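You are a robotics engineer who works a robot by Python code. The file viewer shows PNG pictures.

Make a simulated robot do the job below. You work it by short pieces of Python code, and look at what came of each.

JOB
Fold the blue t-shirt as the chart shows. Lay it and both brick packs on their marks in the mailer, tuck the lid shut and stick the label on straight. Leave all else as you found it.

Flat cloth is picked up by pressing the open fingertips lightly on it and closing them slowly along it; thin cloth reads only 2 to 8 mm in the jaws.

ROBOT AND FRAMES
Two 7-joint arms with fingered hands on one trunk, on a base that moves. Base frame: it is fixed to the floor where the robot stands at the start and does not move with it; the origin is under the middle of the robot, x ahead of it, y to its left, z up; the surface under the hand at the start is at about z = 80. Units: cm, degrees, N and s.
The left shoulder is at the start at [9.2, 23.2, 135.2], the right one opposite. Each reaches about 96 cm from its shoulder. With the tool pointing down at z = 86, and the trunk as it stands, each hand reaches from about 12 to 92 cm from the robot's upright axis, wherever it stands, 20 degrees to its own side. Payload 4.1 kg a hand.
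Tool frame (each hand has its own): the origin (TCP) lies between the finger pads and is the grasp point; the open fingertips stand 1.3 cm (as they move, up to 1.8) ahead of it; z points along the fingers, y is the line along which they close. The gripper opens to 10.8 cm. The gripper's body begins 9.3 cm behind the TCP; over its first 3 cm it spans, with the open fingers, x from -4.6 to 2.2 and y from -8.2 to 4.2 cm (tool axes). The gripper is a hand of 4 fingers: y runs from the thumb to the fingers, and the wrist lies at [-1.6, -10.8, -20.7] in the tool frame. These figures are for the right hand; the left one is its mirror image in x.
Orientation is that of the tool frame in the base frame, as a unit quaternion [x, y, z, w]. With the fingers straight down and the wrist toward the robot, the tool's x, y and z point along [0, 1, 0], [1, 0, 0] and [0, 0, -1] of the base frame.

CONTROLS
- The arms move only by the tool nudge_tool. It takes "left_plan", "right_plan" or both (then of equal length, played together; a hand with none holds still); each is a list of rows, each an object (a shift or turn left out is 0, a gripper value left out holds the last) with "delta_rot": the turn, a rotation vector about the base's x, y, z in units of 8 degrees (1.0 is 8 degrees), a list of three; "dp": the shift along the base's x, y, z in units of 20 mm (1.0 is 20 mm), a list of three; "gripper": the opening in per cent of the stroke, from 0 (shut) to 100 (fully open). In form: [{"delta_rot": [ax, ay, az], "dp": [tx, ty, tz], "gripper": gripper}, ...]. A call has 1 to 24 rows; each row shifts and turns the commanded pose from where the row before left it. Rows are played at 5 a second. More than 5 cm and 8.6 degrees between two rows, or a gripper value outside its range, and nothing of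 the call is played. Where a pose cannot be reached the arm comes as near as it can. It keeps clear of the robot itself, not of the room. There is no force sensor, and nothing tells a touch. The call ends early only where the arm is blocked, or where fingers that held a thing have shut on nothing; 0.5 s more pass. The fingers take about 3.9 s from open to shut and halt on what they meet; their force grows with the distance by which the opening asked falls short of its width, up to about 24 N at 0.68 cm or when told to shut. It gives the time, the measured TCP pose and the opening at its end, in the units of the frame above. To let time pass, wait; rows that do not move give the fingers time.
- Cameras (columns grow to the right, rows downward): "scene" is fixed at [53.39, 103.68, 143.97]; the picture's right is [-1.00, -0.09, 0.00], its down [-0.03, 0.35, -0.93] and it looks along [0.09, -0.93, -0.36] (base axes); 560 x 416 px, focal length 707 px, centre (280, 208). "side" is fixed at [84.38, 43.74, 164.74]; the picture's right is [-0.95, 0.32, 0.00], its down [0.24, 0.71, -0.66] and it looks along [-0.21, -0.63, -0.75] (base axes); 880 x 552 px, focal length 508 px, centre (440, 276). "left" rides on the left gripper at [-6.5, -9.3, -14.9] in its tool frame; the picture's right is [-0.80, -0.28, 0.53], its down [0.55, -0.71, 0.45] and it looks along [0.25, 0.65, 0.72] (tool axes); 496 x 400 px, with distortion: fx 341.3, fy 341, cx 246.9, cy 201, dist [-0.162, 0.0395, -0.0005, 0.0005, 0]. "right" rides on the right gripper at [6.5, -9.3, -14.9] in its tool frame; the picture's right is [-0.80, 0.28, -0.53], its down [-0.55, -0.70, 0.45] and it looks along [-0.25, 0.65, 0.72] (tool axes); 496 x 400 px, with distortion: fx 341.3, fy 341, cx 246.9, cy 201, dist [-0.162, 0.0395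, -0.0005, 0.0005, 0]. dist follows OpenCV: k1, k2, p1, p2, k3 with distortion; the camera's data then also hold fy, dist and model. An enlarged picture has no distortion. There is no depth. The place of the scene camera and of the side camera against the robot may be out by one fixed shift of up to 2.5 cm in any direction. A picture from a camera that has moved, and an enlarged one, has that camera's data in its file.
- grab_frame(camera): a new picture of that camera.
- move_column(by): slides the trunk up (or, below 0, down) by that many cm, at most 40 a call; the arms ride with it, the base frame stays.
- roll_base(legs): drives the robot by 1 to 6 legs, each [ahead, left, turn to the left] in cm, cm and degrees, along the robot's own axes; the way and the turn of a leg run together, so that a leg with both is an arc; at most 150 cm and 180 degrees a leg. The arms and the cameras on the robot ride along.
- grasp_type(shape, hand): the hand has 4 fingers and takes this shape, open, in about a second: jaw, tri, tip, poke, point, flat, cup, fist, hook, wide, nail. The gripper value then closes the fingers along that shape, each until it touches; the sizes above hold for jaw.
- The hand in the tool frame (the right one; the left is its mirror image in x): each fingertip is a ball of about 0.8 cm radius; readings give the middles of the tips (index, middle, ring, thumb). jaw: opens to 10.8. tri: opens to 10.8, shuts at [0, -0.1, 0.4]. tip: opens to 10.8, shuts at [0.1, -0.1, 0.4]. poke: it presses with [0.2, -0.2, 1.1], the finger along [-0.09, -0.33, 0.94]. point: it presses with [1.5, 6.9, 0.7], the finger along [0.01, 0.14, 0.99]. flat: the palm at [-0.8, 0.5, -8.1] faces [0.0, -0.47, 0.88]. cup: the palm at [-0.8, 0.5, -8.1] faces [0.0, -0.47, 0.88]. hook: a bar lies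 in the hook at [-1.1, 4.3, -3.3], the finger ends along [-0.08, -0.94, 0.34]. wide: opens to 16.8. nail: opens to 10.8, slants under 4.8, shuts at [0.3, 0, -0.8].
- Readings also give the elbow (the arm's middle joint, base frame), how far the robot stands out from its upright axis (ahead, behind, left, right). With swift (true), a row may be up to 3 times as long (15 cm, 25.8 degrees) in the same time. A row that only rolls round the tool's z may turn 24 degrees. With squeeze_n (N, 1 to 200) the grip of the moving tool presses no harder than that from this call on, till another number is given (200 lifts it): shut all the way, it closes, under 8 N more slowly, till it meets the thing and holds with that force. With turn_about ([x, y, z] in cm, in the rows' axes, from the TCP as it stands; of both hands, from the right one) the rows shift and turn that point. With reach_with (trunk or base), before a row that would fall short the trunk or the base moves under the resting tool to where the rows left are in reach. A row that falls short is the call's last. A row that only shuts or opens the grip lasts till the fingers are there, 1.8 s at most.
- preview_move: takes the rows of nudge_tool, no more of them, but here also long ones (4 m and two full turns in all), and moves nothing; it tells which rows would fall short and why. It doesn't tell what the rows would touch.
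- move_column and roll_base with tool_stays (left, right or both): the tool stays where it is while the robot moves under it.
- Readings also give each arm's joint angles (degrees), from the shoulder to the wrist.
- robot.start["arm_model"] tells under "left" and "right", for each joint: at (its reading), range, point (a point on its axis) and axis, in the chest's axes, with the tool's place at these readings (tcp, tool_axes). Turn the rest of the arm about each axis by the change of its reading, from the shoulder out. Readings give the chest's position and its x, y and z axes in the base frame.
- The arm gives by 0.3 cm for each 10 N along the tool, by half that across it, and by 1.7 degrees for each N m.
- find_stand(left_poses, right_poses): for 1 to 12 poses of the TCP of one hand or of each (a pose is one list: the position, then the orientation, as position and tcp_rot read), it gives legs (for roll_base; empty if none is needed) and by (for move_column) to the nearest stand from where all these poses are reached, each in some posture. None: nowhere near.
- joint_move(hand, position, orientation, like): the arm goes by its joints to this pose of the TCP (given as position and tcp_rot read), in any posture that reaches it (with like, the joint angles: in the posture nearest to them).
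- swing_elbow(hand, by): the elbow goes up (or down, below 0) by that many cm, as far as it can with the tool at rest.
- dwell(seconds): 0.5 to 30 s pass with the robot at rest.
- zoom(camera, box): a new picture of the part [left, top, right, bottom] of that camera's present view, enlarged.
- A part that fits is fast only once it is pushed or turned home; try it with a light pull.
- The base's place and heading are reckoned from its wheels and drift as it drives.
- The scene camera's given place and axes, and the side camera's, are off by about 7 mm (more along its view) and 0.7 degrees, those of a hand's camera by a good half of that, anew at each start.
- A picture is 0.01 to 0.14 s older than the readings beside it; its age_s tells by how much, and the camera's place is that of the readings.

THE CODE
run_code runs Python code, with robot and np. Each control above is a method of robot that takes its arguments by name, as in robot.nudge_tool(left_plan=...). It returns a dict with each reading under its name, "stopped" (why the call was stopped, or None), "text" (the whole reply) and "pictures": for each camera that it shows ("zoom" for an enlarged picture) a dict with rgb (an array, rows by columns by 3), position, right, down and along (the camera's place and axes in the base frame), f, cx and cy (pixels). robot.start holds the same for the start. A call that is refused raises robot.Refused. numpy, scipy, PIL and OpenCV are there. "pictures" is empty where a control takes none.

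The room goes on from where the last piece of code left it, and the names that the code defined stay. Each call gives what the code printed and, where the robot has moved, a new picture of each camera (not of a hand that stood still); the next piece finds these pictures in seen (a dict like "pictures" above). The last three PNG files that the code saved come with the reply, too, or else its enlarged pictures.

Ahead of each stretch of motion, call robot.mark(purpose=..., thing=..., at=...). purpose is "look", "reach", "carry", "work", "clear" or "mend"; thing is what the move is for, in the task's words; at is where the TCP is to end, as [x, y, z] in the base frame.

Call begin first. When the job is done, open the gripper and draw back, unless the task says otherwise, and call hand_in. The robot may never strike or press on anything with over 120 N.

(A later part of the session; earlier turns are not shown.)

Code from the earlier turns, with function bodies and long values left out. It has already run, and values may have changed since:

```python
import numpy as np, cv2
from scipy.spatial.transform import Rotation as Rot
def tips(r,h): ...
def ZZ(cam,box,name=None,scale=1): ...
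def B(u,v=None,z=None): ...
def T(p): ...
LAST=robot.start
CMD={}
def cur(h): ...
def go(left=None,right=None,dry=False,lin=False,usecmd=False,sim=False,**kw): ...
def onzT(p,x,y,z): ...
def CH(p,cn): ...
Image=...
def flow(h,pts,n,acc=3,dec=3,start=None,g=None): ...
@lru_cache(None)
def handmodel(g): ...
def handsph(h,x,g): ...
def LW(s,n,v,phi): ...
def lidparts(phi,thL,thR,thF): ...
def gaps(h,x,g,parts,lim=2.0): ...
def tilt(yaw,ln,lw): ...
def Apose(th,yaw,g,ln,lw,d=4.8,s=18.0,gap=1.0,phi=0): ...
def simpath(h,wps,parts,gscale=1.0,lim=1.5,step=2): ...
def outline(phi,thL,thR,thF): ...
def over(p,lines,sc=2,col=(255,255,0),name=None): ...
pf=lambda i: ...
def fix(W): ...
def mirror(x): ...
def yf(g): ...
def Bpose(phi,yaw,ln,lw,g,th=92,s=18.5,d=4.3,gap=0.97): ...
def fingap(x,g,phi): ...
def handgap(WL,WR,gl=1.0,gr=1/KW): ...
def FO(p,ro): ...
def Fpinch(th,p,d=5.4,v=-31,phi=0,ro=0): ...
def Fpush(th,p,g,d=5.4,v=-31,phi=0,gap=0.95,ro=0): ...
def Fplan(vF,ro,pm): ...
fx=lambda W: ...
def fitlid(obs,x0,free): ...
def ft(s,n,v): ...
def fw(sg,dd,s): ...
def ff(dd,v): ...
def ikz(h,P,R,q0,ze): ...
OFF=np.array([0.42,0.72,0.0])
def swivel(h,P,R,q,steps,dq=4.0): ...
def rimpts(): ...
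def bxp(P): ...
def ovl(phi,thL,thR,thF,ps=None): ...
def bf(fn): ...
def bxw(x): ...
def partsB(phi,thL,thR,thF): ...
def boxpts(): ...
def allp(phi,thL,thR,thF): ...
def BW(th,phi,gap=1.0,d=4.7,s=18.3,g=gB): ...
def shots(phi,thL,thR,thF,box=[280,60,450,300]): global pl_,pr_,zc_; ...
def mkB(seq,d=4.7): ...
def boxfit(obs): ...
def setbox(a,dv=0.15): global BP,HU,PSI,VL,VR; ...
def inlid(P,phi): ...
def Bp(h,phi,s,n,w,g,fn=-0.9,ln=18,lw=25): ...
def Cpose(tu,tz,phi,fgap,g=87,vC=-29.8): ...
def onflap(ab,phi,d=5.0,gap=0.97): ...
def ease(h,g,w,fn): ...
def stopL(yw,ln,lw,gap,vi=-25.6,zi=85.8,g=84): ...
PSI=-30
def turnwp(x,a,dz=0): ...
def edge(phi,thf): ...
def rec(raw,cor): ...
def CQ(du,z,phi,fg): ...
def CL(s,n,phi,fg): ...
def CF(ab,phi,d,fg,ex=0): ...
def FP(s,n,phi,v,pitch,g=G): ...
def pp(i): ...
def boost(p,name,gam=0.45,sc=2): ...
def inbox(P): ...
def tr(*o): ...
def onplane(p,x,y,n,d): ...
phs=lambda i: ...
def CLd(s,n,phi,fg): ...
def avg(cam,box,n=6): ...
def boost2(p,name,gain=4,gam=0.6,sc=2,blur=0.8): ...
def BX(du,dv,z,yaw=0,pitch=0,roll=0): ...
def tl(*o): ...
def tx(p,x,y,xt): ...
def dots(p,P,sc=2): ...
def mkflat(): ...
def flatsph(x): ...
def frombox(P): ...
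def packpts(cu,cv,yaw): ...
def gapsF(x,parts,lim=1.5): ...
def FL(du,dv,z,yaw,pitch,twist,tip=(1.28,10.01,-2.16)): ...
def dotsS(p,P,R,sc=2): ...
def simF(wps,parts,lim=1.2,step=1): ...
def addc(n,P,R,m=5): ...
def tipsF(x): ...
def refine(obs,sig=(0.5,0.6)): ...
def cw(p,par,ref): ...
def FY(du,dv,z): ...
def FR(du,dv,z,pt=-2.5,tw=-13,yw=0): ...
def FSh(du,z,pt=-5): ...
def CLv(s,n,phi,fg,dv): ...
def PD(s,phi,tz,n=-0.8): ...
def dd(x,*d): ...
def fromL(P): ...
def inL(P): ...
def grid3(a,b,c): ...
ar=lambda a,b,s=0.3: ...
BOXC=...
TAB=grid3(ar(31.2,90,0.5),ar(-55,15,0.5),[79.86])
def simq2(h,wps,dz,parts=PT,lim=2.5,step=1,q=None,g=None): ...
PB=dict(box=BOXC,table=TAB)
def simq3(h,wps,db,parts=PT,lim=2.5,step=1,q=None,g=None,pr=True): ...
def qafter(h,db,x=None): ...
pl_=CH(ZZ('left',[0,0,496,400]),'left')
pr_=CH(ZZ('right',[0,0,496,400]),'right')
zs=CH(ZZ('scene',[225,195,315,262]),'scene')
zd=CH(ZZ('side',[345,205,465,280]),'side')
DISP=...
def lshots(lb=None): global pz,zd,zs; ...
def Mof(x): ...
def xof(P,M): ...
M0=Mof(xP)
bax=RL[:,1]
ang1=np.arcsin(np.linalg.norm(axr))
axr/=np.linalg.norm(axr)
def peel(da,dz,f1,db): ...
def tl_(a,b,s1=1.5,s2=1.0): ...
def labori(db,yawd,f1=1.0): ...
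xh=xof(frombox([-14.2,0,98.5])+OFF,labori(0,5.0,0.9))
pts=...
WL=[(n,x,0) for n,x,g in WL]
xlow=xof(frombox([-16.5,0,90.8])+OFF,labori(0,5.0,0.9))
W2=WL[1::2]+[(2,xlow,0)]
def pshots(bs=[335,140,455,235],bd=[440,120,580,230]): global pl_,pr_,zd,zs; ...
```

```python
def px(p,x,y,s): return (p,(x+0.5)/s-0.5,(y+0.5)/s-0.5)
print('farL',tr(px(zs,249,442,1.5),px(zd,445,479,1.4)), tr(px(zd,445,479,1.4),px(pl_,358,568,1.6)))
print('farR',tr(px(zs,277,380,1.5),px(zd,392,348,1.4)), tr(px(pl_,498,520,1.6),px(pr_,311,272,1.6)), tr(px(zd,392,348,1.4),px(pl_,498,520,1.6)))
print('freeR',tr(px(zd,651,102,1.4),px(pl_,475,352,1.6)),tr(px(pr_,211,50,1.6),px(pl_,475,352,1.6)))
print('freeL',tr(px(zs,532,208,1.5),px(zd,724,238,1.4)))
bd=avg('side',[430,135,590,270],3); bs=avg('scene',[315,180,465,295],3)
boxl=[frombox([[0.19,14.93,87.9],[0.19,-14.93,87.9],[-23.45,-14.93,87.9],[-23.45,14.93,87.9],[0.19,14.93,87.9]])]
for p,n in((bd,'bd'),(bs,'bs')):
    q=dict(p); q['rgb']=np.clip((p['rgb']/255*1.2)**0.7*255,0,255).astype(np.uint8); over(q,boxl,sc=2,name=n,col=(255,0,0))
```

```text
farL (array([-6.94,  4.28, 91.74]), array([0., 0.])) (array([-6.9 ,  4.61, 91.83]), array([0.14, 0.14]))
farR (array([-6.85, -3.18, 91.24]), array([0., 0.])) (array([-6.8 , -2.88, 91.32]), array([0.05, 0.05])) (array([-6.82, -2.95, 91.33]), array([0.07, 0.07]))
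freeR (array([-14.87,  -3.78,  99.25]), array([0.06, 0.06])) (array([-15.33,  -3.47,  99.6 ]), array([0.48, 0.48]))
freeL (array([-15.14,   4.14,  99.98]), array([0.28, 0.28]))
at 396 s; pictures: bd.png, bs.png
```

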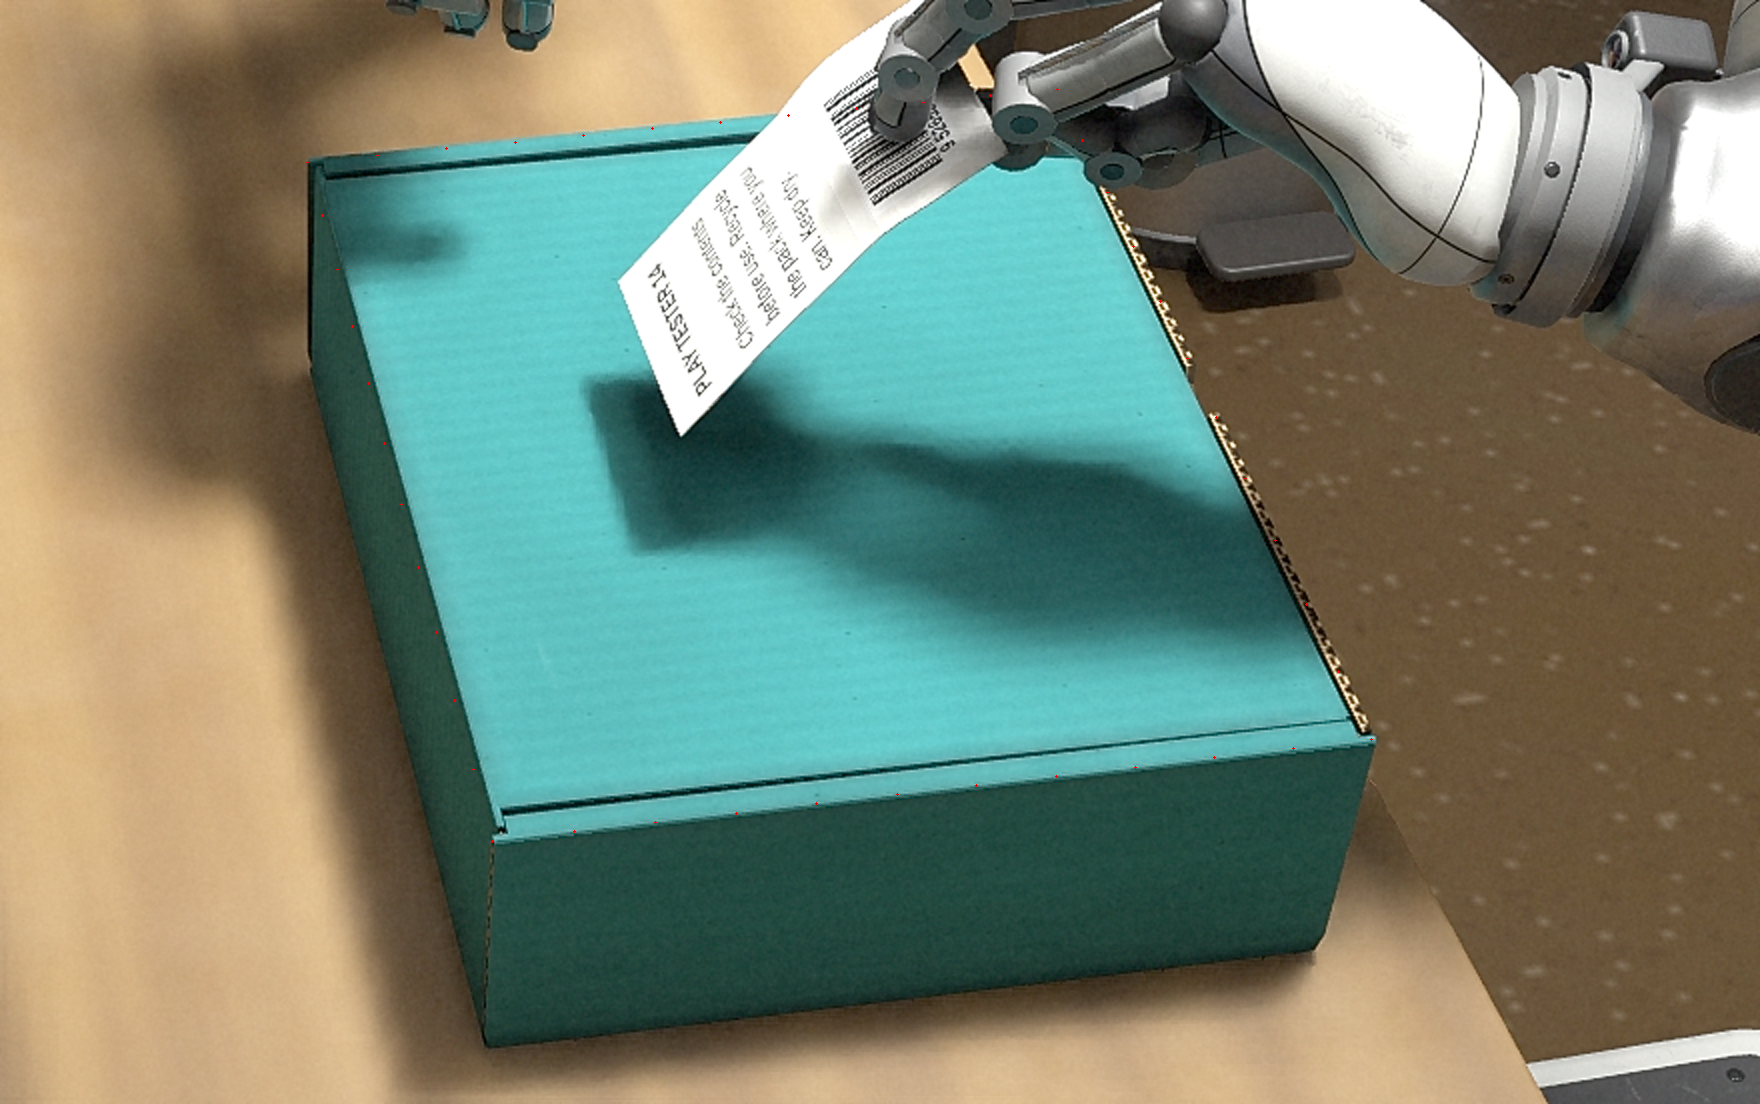

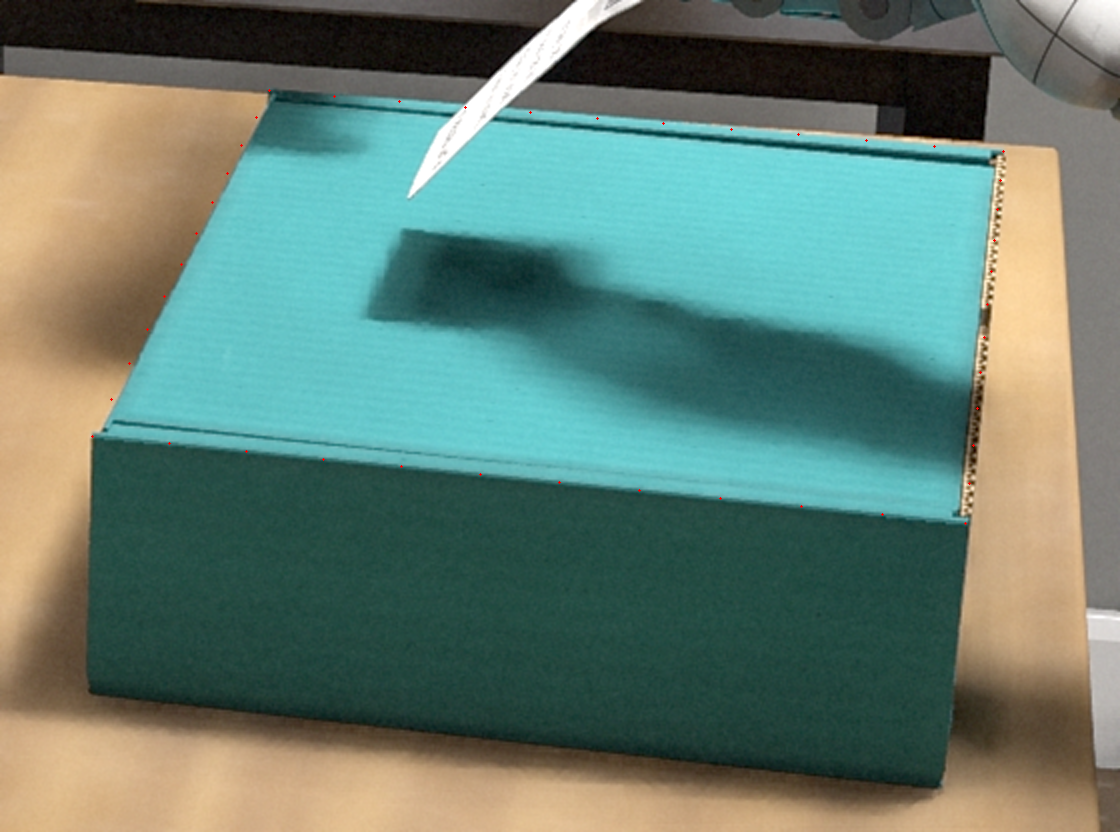

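```python
RB=Rot.from_euler('z',PSI,degrees=True).as_matrix()
def mv(x,d,ru=0,rv=0,rz=0):
    M=Rot.from_rotvec(RB@np.radians([0,0,rz])).as_matrix()@Rot.from_rotvec(RB@np.radians([ru,rv,0])).as_matrix()@Mof(x)
    return xof(np.array(x[:3])+RB@np.array(d,float),M)
x0=np.array(CMD['left'])
x1=mv(x0,[1.0,-0.05,-2.9],-3.6,0,-0.4)
WL=flow('left',[x1],6,acc=2,dec=3)
robot.mark(purpose='carry',thing='label',at=list(B(mv(x0,[-1.1,0,-7.6])[:3])))
r=go(left=WL,usecmd=True,lin=True)
pshots([335,160,455,250],[450,135,570,220])
```

```text
t=397.8 stopped=None
left: T[45.52, -34.7, 95.65] yaw 2.0 z[0.79, -0.443, -0.424] gap 0.03 q[-24, -1, -38, 104, 15, 17, -16] elbow[-7.0, -13.0, 103.0]
      tips [[-0.92, 0.55, 0.44], [0.98, 0.64, 0.28], [2.68, -0.45, -7.03], [-0.08, -0.61, 0.21]]
right: T[52.07, -48.43, 94.99] yaw 62.3 z[0.093, 0.189, -0.977] gap 4.97 q[51, 65, -97, 110, -7, -5, 69] elbow[31.0, -87.0, 130.0]
      tips [[0.9, 3.32, 0.57], [-0.96, 3.35, 0.4], [-2.76, 3.43, 0.0], [-0.21, -3.29, 0.29]]
base [-4.35, -32.8, -6.2] chest [-4.11, -33.2, 138.98] out [58.0, 29.0, 30.0, 62.0]
tips [[-12.8, -1.12, 96.15], [-12.23, 0.69, 95.87], [-18.08, 5.18, 97.63], [-13.25, -0.3, 95.04]]
cmd-meas [-0.1   0.07 -0.05 -0.25  0.43 -0.03]
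at 398 s; pictures: scene, left, side, zs.png, zd.png, lr.png
```

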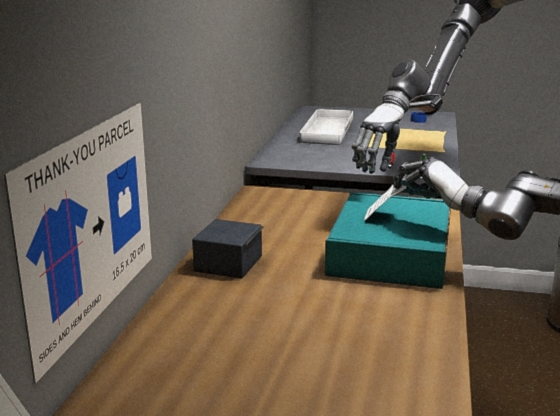

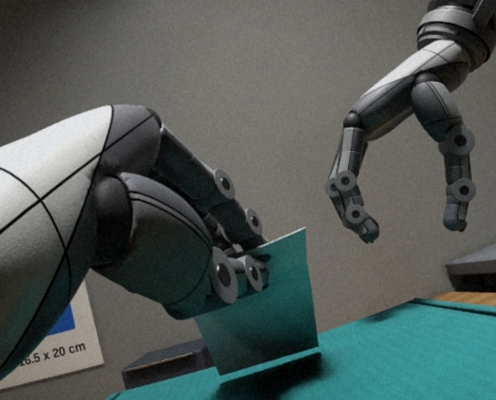

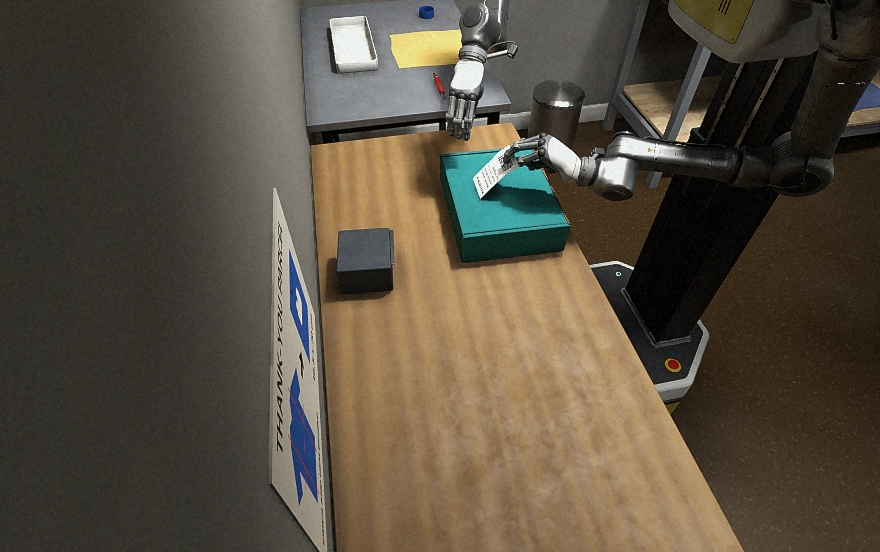

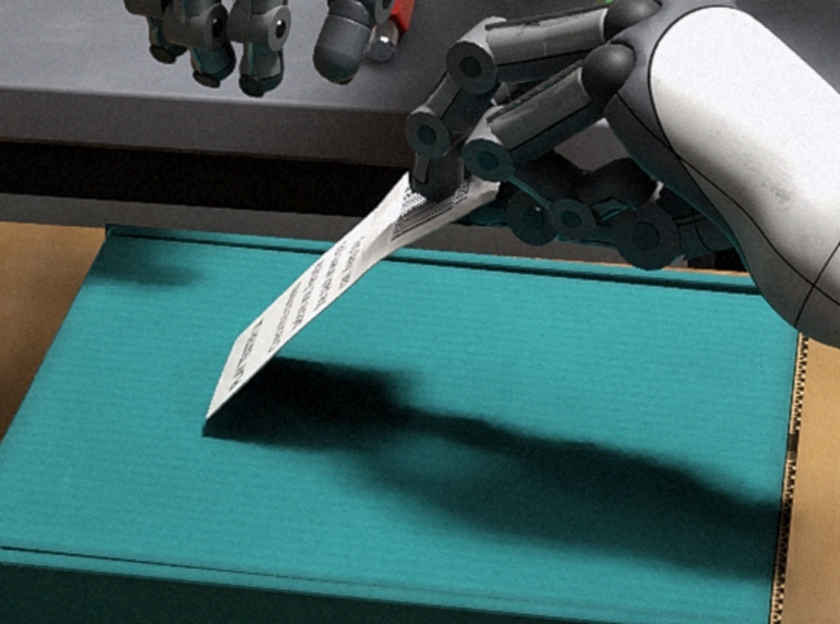

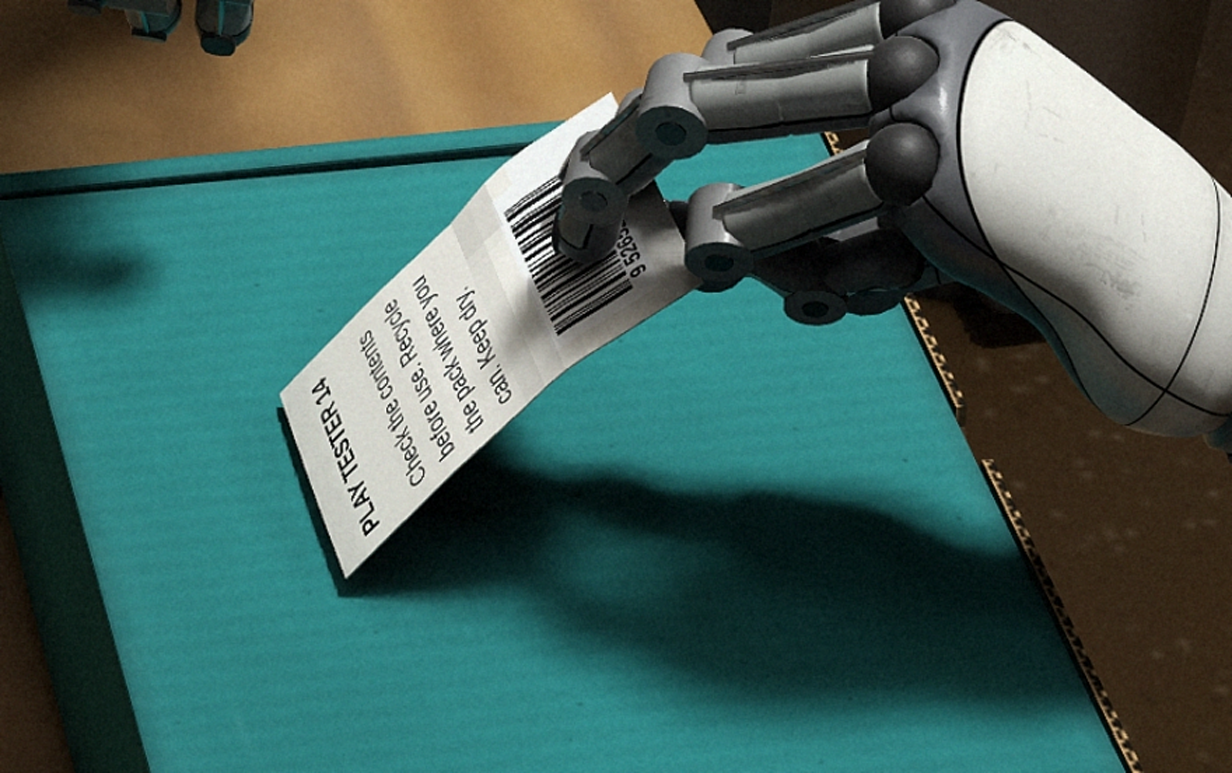

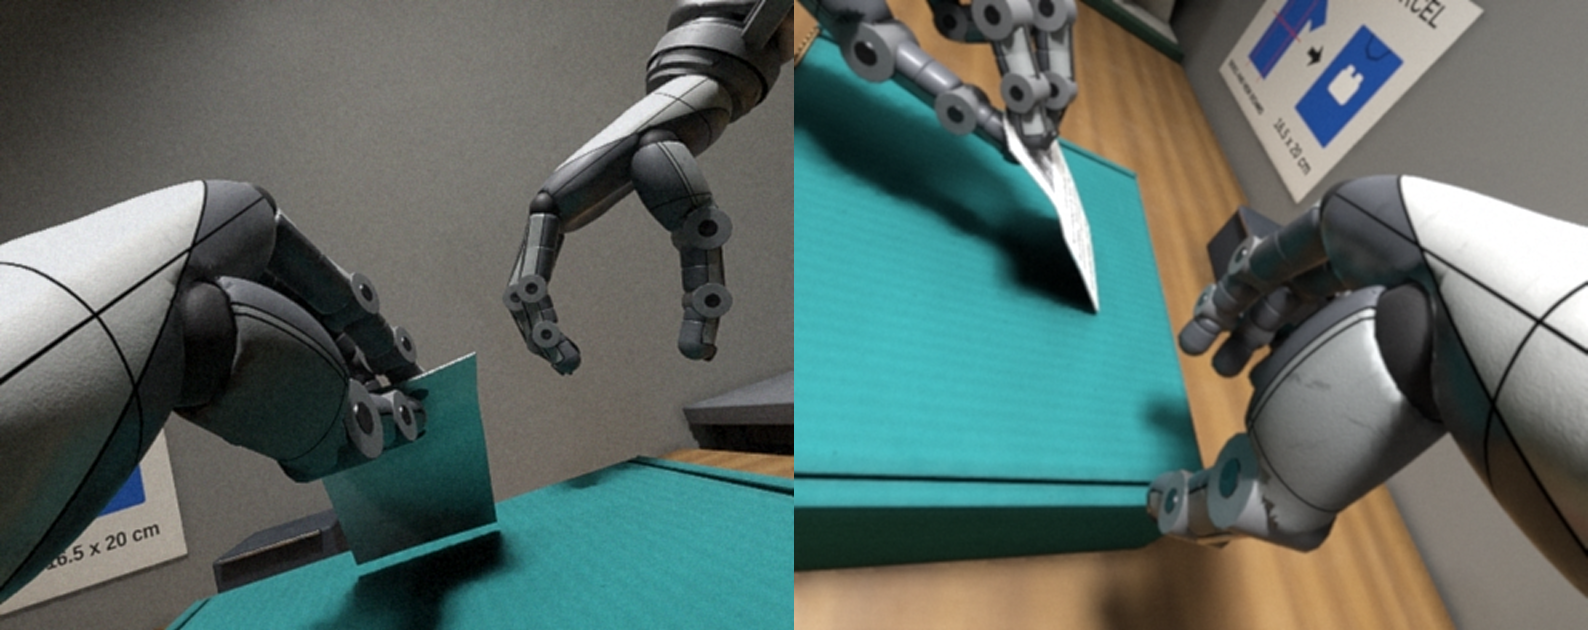

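```python
fl=tr(px(zs,206,420,1.5),px(zd,345,578,1.4))[0]; fr=tr(px(zs,236,342,1.5),px(zd,280,392,1.4))[0]
print(fl,fr,np.degrees(np.arctan2(fr[0]-fl[0],fl[1]-fr[1])))
print('shadow',inbox(onzT(*px(zd,337,596,1.4),87.9)).round(2),inbox(onzT(*px(zd,276,408,1.4),87.9)).round(2))
print('freeR',tr(px(zd,612,93,1.4),px(pl_,475,352,1.6)),'kinkL',tr(px(zs,380,259,1.5),px(zd,556,378,1.4)))
# right-hand reading against the fixed cameras
tpr=tips(LAST,'right')-B(OFF)
z1=CH(ZZ('scene',[345,135,405,180]),'scene'); z2=CH(ZZ('side',[430,105,490,145]),'side')
Image.fromarray(np.hstack([cv2.resize(dots(z1,tpr,1),(743,552)),dots(z2,tpr,1)])).save('rt.png'); print(inbox(T(tpr)).round(2))
```

```text
[-5.99  3.78 88.47] [-5.89 -3.91 88.25] 0.7450266611314171
shadow [-5.84  3.76 87.9 ] [-5.84 -3.81 87.9 ]
freeR (array([-13.9 ,  -3.74,  96.6 ]), array([0.06, 0.06])) kinkL (array([-10.93,   3.72,  94.06]), array([0.08, 0.08]))
[[ -5.35 -10.13  95.14]
 [ -3.67 -10.93  95.3 ]
 [ -2.04 -11.7   95.7 ]
 [ -7.13 -16.5   94.01]]
at 398 s; pictures: rt.png
```

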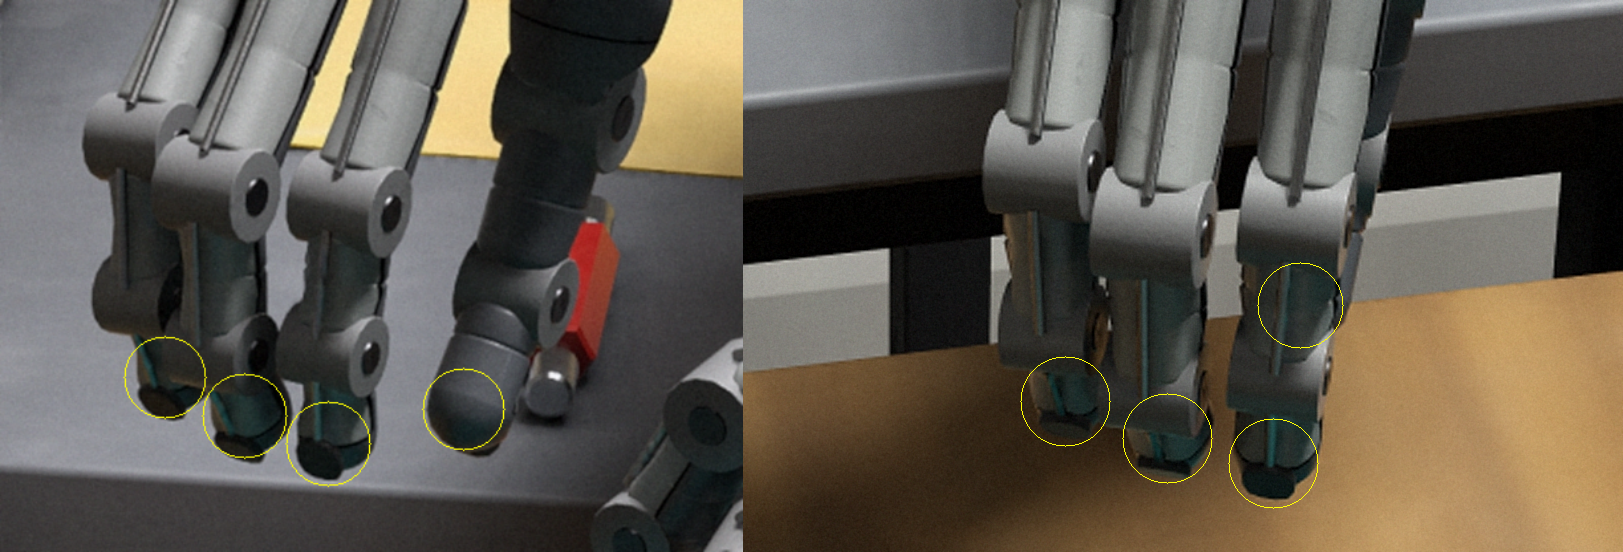

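```python
x0=np.array(CMD['left'])
arc=[mv(x0,[0,0,-0.55],-0.7,0,-0.3),mv(x0,[-0.6,0,-1.25],-0.8,0,-0.3),mv(x0,[-1.25,0,-2.2],-0.8,0,-0.3),mv(x0,[-1.85,0,-3.4],-0.8,0,-0.3),mv(x0,[-2.15,0,-4.3],-0.8,0,-0.3)]
WL=flow('left',arc,12,acc=3,dec=3); WL=[(n,x,0) for n,x,g in WL]+[(1,WL[-1][1],0)]*4
xr1=BX(-7.6,0,91.0,90,2,0)
WR=flow('right',[BX(-6.3,-8,94.8,76,8,0),BX(-7.2,-2.2,93.2,87,3.5,0),xr1],16,acc=5,dec=3,g=([1,12,16],[30,15,15]))
print(handgap(WL,WR)); simq3('left',WL,(0,0,0),parts=PB,step=8,lim=3); simq3('right',WR,(0,0,0),parts=PB,step=4,lim=3)
robot.mark(purpose='carry',thing='label',at=list(B(arc[-1][:3])))
r=go(left=WL,right=WR,usecmd=True,lin=True)
pshots([335,170,455,260],[450,135,570,220]); print(inbox(T(tips(LAST,'right'))-OFF).round(2))
```

```text
[9.6, 9.3, 9.0, 8.7, 8.3, 7.8, 7.4, 7.0, 6.6, 6.2, 5.5, 4.9, 4.5, 4.1, 3.9, 3.8]
   7 [43.7, -34.6, 92.6, -23.7, 64.9, -13.8] 0 [-23, 1, -40, 99, 17, 24, -15] 0.0 0.0 el [ -7. -12. 103.] {'thumb-box': 2.3} {}
   15 [43.3, -34.5, 91.3, -23.7, 64.9, -13.8] 0 [-23, 2, -41, 97, 17, 26, -15] 0.0 0.0 el [ -7. -12. 103.] {'thumb-box': 1.0, 'ring-box': 2.5, 'middle-box': 2.8} {}
   3 [52.0, -46.5, 95.0, 66.4, 10.6, 0.0] 26 [57, 62, -102, 108, -5, -4, 69] 0.0 0.0 el [ 33. -86. 131.] {} {}
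   7 [51.9, -42.0, 94.7, 75.3, 7.3, 0.0] 20 [68, 55, -113, 105, -3, -1, 69] 0.0 0.0 el [ 39. -81. 134.] {} {}
   11 [51.3, -37.2, 93.3, 84.2, 3.6, 0.0] 15 [75, 45, -120, 100, -1, 2, 69] 0.0 0.0 el [ 43. -74. 135.] {} {}
   15 [51.0, -34.8, 91.0, 87.6, 2.0, 0.0] 15 [76, 39, -122, 96, 0, 3, 69] 0.0 0.0 el [ 44. -71. 134.] {'middle-box': 1.8, 'index-box': 1.8, 'thumb-box': 1.8, 'ring-box': 2.2} {}
t=401.5 stopped=None
left: T[43.38, -34.61, 91.36] yaw 3.0 z[0.789, -0.452, -0.416] gap 0.03 q[-23, 2, -41, 97, 17, 26, -15] elbow[-7.0, -11.0, 103.0]
      tips [[-0.92, 0.55, 0.44], [0.98, 0.64, 0.28], [2.68, -0.45, -7.03], [-0.08, -0.61, 0.21]]
right: T[51.09, -34.77, 91.03] yaw 87.2 z[0.001, 0.038, -0.999] gap 2.4 q[76, 40, -122, 98, 2, 1, 68] elbow[45.0, -71.0, 134.0]
      tips [[0.86, 2.05, 0.48], [-1.03, 1.97, 0.37], [-2.73, 2.07, 0.0], [-0.15, -2.11, 0.27]]
base [-4.35, -32.8, -6.2] chest [-4.03, -33.09, 138.98] out [57.0, 29.0, 31.0, 46.0]
tips [[-14.94, -1.11, 91.88], [-14.37, 0.68, 91.57], [-20.2, 5.23, 93.26], [-15.39, -0.31, 90.76]]
cmd-meas [-0.11  0.07 -0.06 -0.21  0.3  -0.19]
[[-8.37  2.12 90.63]
 [-6.49  2.02 90.73]
 [-4.78  2.1  91.11]
 [-7.39 -2.05 90.68]]
at 401 s; pictures: scene, right, left, side, zs.png, zd.png, lr.png
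```

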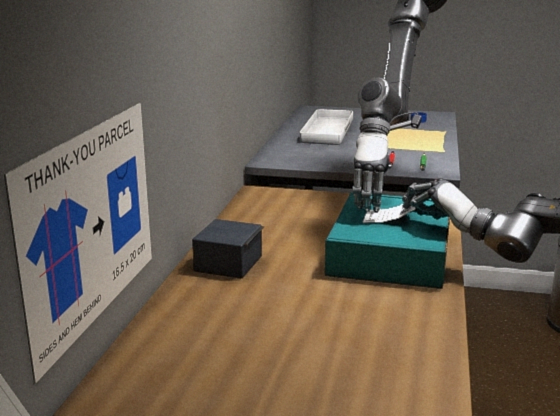

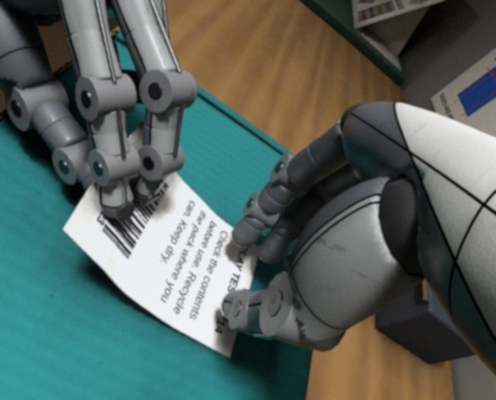

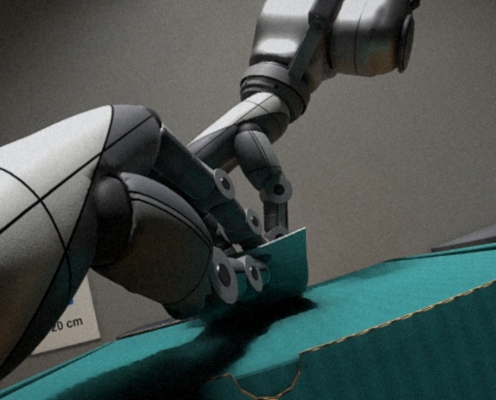

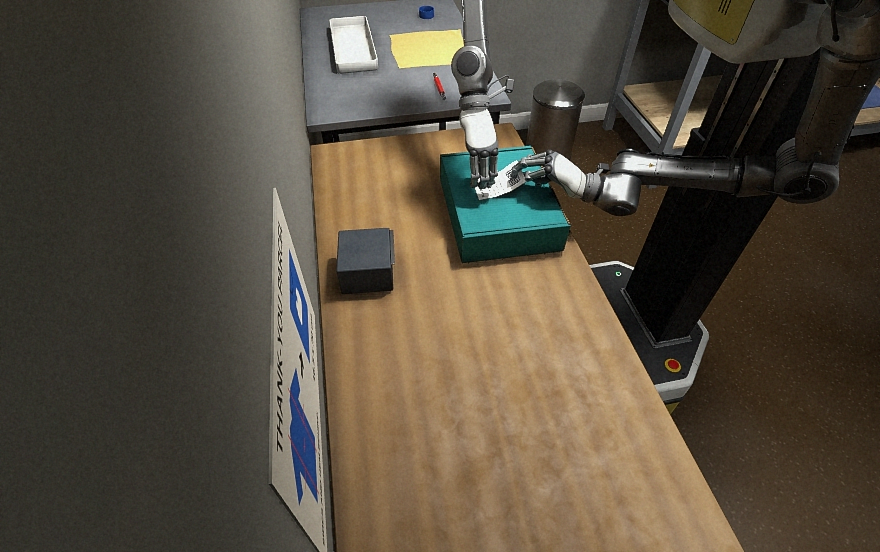

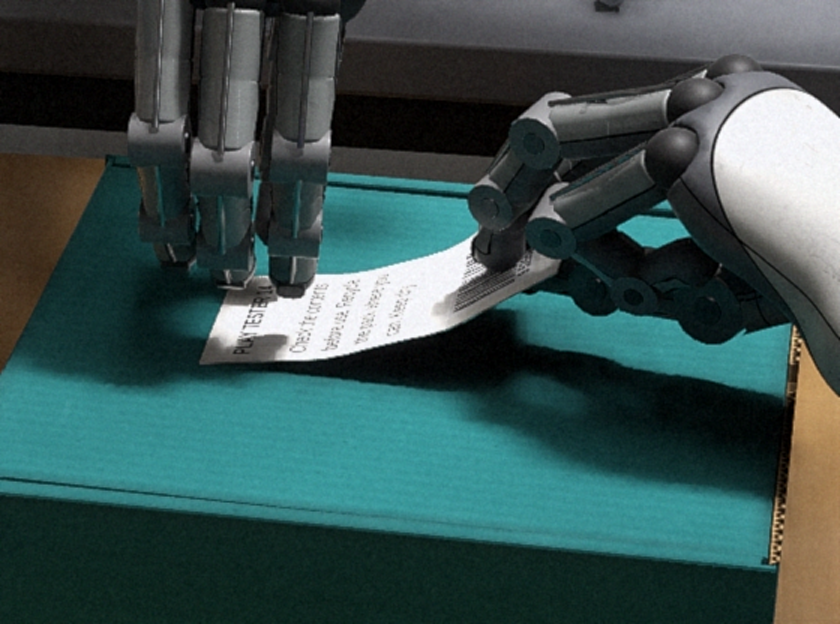

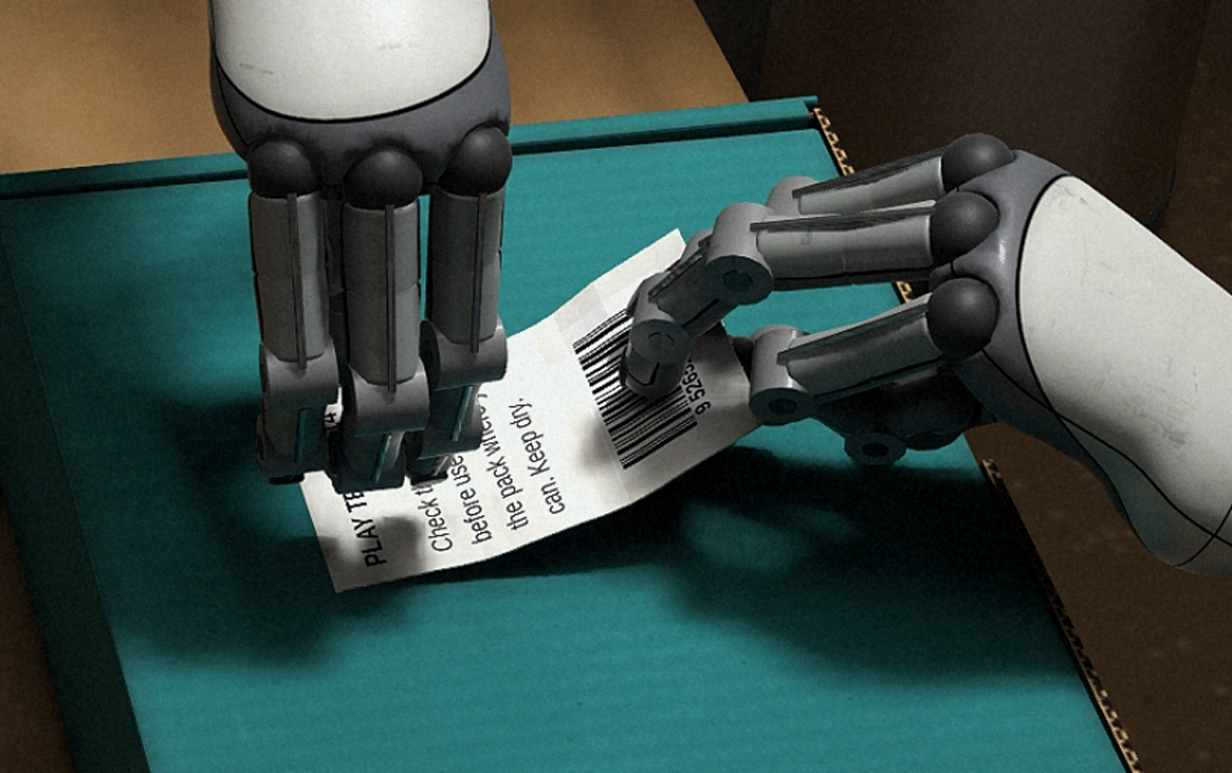

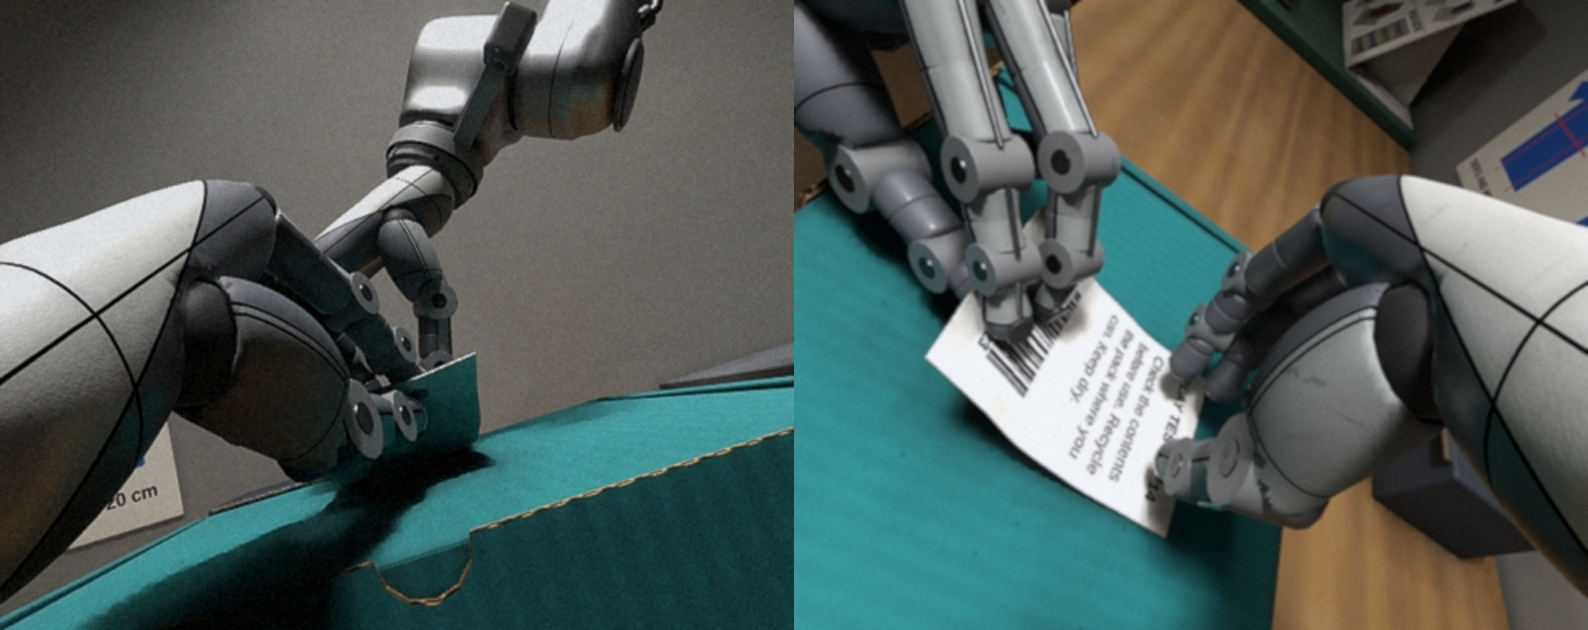

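```python
print('farL',tr(px(zs,200,364,1.5),px(zd,336,592,1.4)),'kinkL',tr(px(zs,447,327,1.5),px(zd,640,500,1.4)))
print('freeR',tr(px(zd,677,229,1.4),px(pr_,132,357,1.6)),tr(px(zd,677,229,1.4),px(pl_,475,352,1.6)))
print('farR',inbox(onzT(*px(pr_,372,537,1.6),87.95)).round(2),' far edge pt',inbox(onzT(*px(pr_,408,415,1.6),87.95)).round(2))
a=inbox(onzT(*px(zd,336,592,1.4),87.95)); b=inbox(onzT(*px(zd,301,484,1.4),87.95)); print('side far edge',a.round(2),b.round(2),np.degrees(np.arctan2(b[0]-a[0],a[1]-b[1])))
a=inbox(onzT(*px(zs,200,364,1.5),87.95)); b=inbox(onzT(*px(zs,227,292,1.5),87.95)); print('scene far edge',a.round(2),b.round(2),np.degrees(np.arctan2(b[0]-a[0],a[1]-b[1])))
```

```text
farL (array([-5.81,  3.7 , 87.97]), array([0.02, 0.02])) kinkL (array([-13.29,   3.94,  90.04]), array([0.07, 0.07]))
freeR (array([-16.04,  -3.73,  92.37]), array([0., 0.])) (array([-16.04,  -3.73,  92.34]), array([0.03, 0.03]))
farR [-5.42 -3.43 87.95]  far edge pt [-5.38  2.41 87.95]
side far edge [-5.83  3.66 87.95] [-5.84 -0.61 87.95] -0.0660834199165453
scene far edge [-5.8   3.68 87.95] [-5.72 -2.7  87.95] 0.685381808852552
at 401 s; pictures: none, as the robot has not moved
```

```python
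x0=np.array(CMD['left']); xr=np.array(CMD['right'])
zz=[90.3,89.6,89.1,88.75,88.45,88.25,88.25,88.25]
WR=[(1,BX(-7.75,-0.05,z,90,2,0),15) for z in zz]
WL=[(1,mv(x0,[0.1*f,-0.08*f,-0.35*f]),0) for f in (0.1,0.4,0.75,1,1,1,1,1)]
robot.mark(purpose='work',thing='label',at=list(B(WR[-1][1][:3])))
r=go(left=WL,right=WR,usecmd=True,lin=True)
pshots([335,170,455,260],[450,135,570,220]); print(inbox(T(tips(LAST,'right'))-OFF).round(2),(np.array(CMD['right'])-cur('right')).round(2))
```

```text
t=404.3 stopped=None
left: T[43.45, -34.68, 91.0] yaw 2.8 z[0.788, -0.454, -0.415] gap 0.0 q[-22, 2, -40, 96, 17, 26, -15] elbow[-6.0, -11.0, 103.0]
      tips [[-0.92, 0.55, 0.44], [0.98, 0.64, 0.28], [2.68, -0.45, -7.03], [-0.08, -0.61, 0.21]]
right: T[50.93, -34.94, 89.2] yaw 87.5 z[0.001, 0.02, -1.0] gap 2.65 q[74, 38, -123, 95, 2, 2, 67] elbow[45.0, -70.0, 133.0]
      tips [[0.81, 1.81, 0.38], [-0.98, 2.0, 0.41], [-2.73, 2.07, 0.0], [-0.12, -2.03, 0.2]]
base [-4.35, -32.8, -6.2] chest [-4.38, -33.13, 138.99] out [57.0, 29.0, 31.0, 46.0]
tips [[-14.87, -1.18, 91.52], [-14.29, 0.61, 91.22], [-20.11, 5.18, 92.89], [-15.32, -0.38, 90.4]]
cmd-meas [-0.08  0.06 -0.05 -0.04  0.22 -0.24]
[[-8.49  1.69 88.86]
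 [-6.7   1.88 88.83]
 [-4.95  1.94 89.24]
 [-7.56 -2.16 88.96]] [-0.07  0.08 -0.95  0.01  0.85  0.02]
at 404 s; pictures: scene, right, left, side, zs.png, zd.png, lr.png
```

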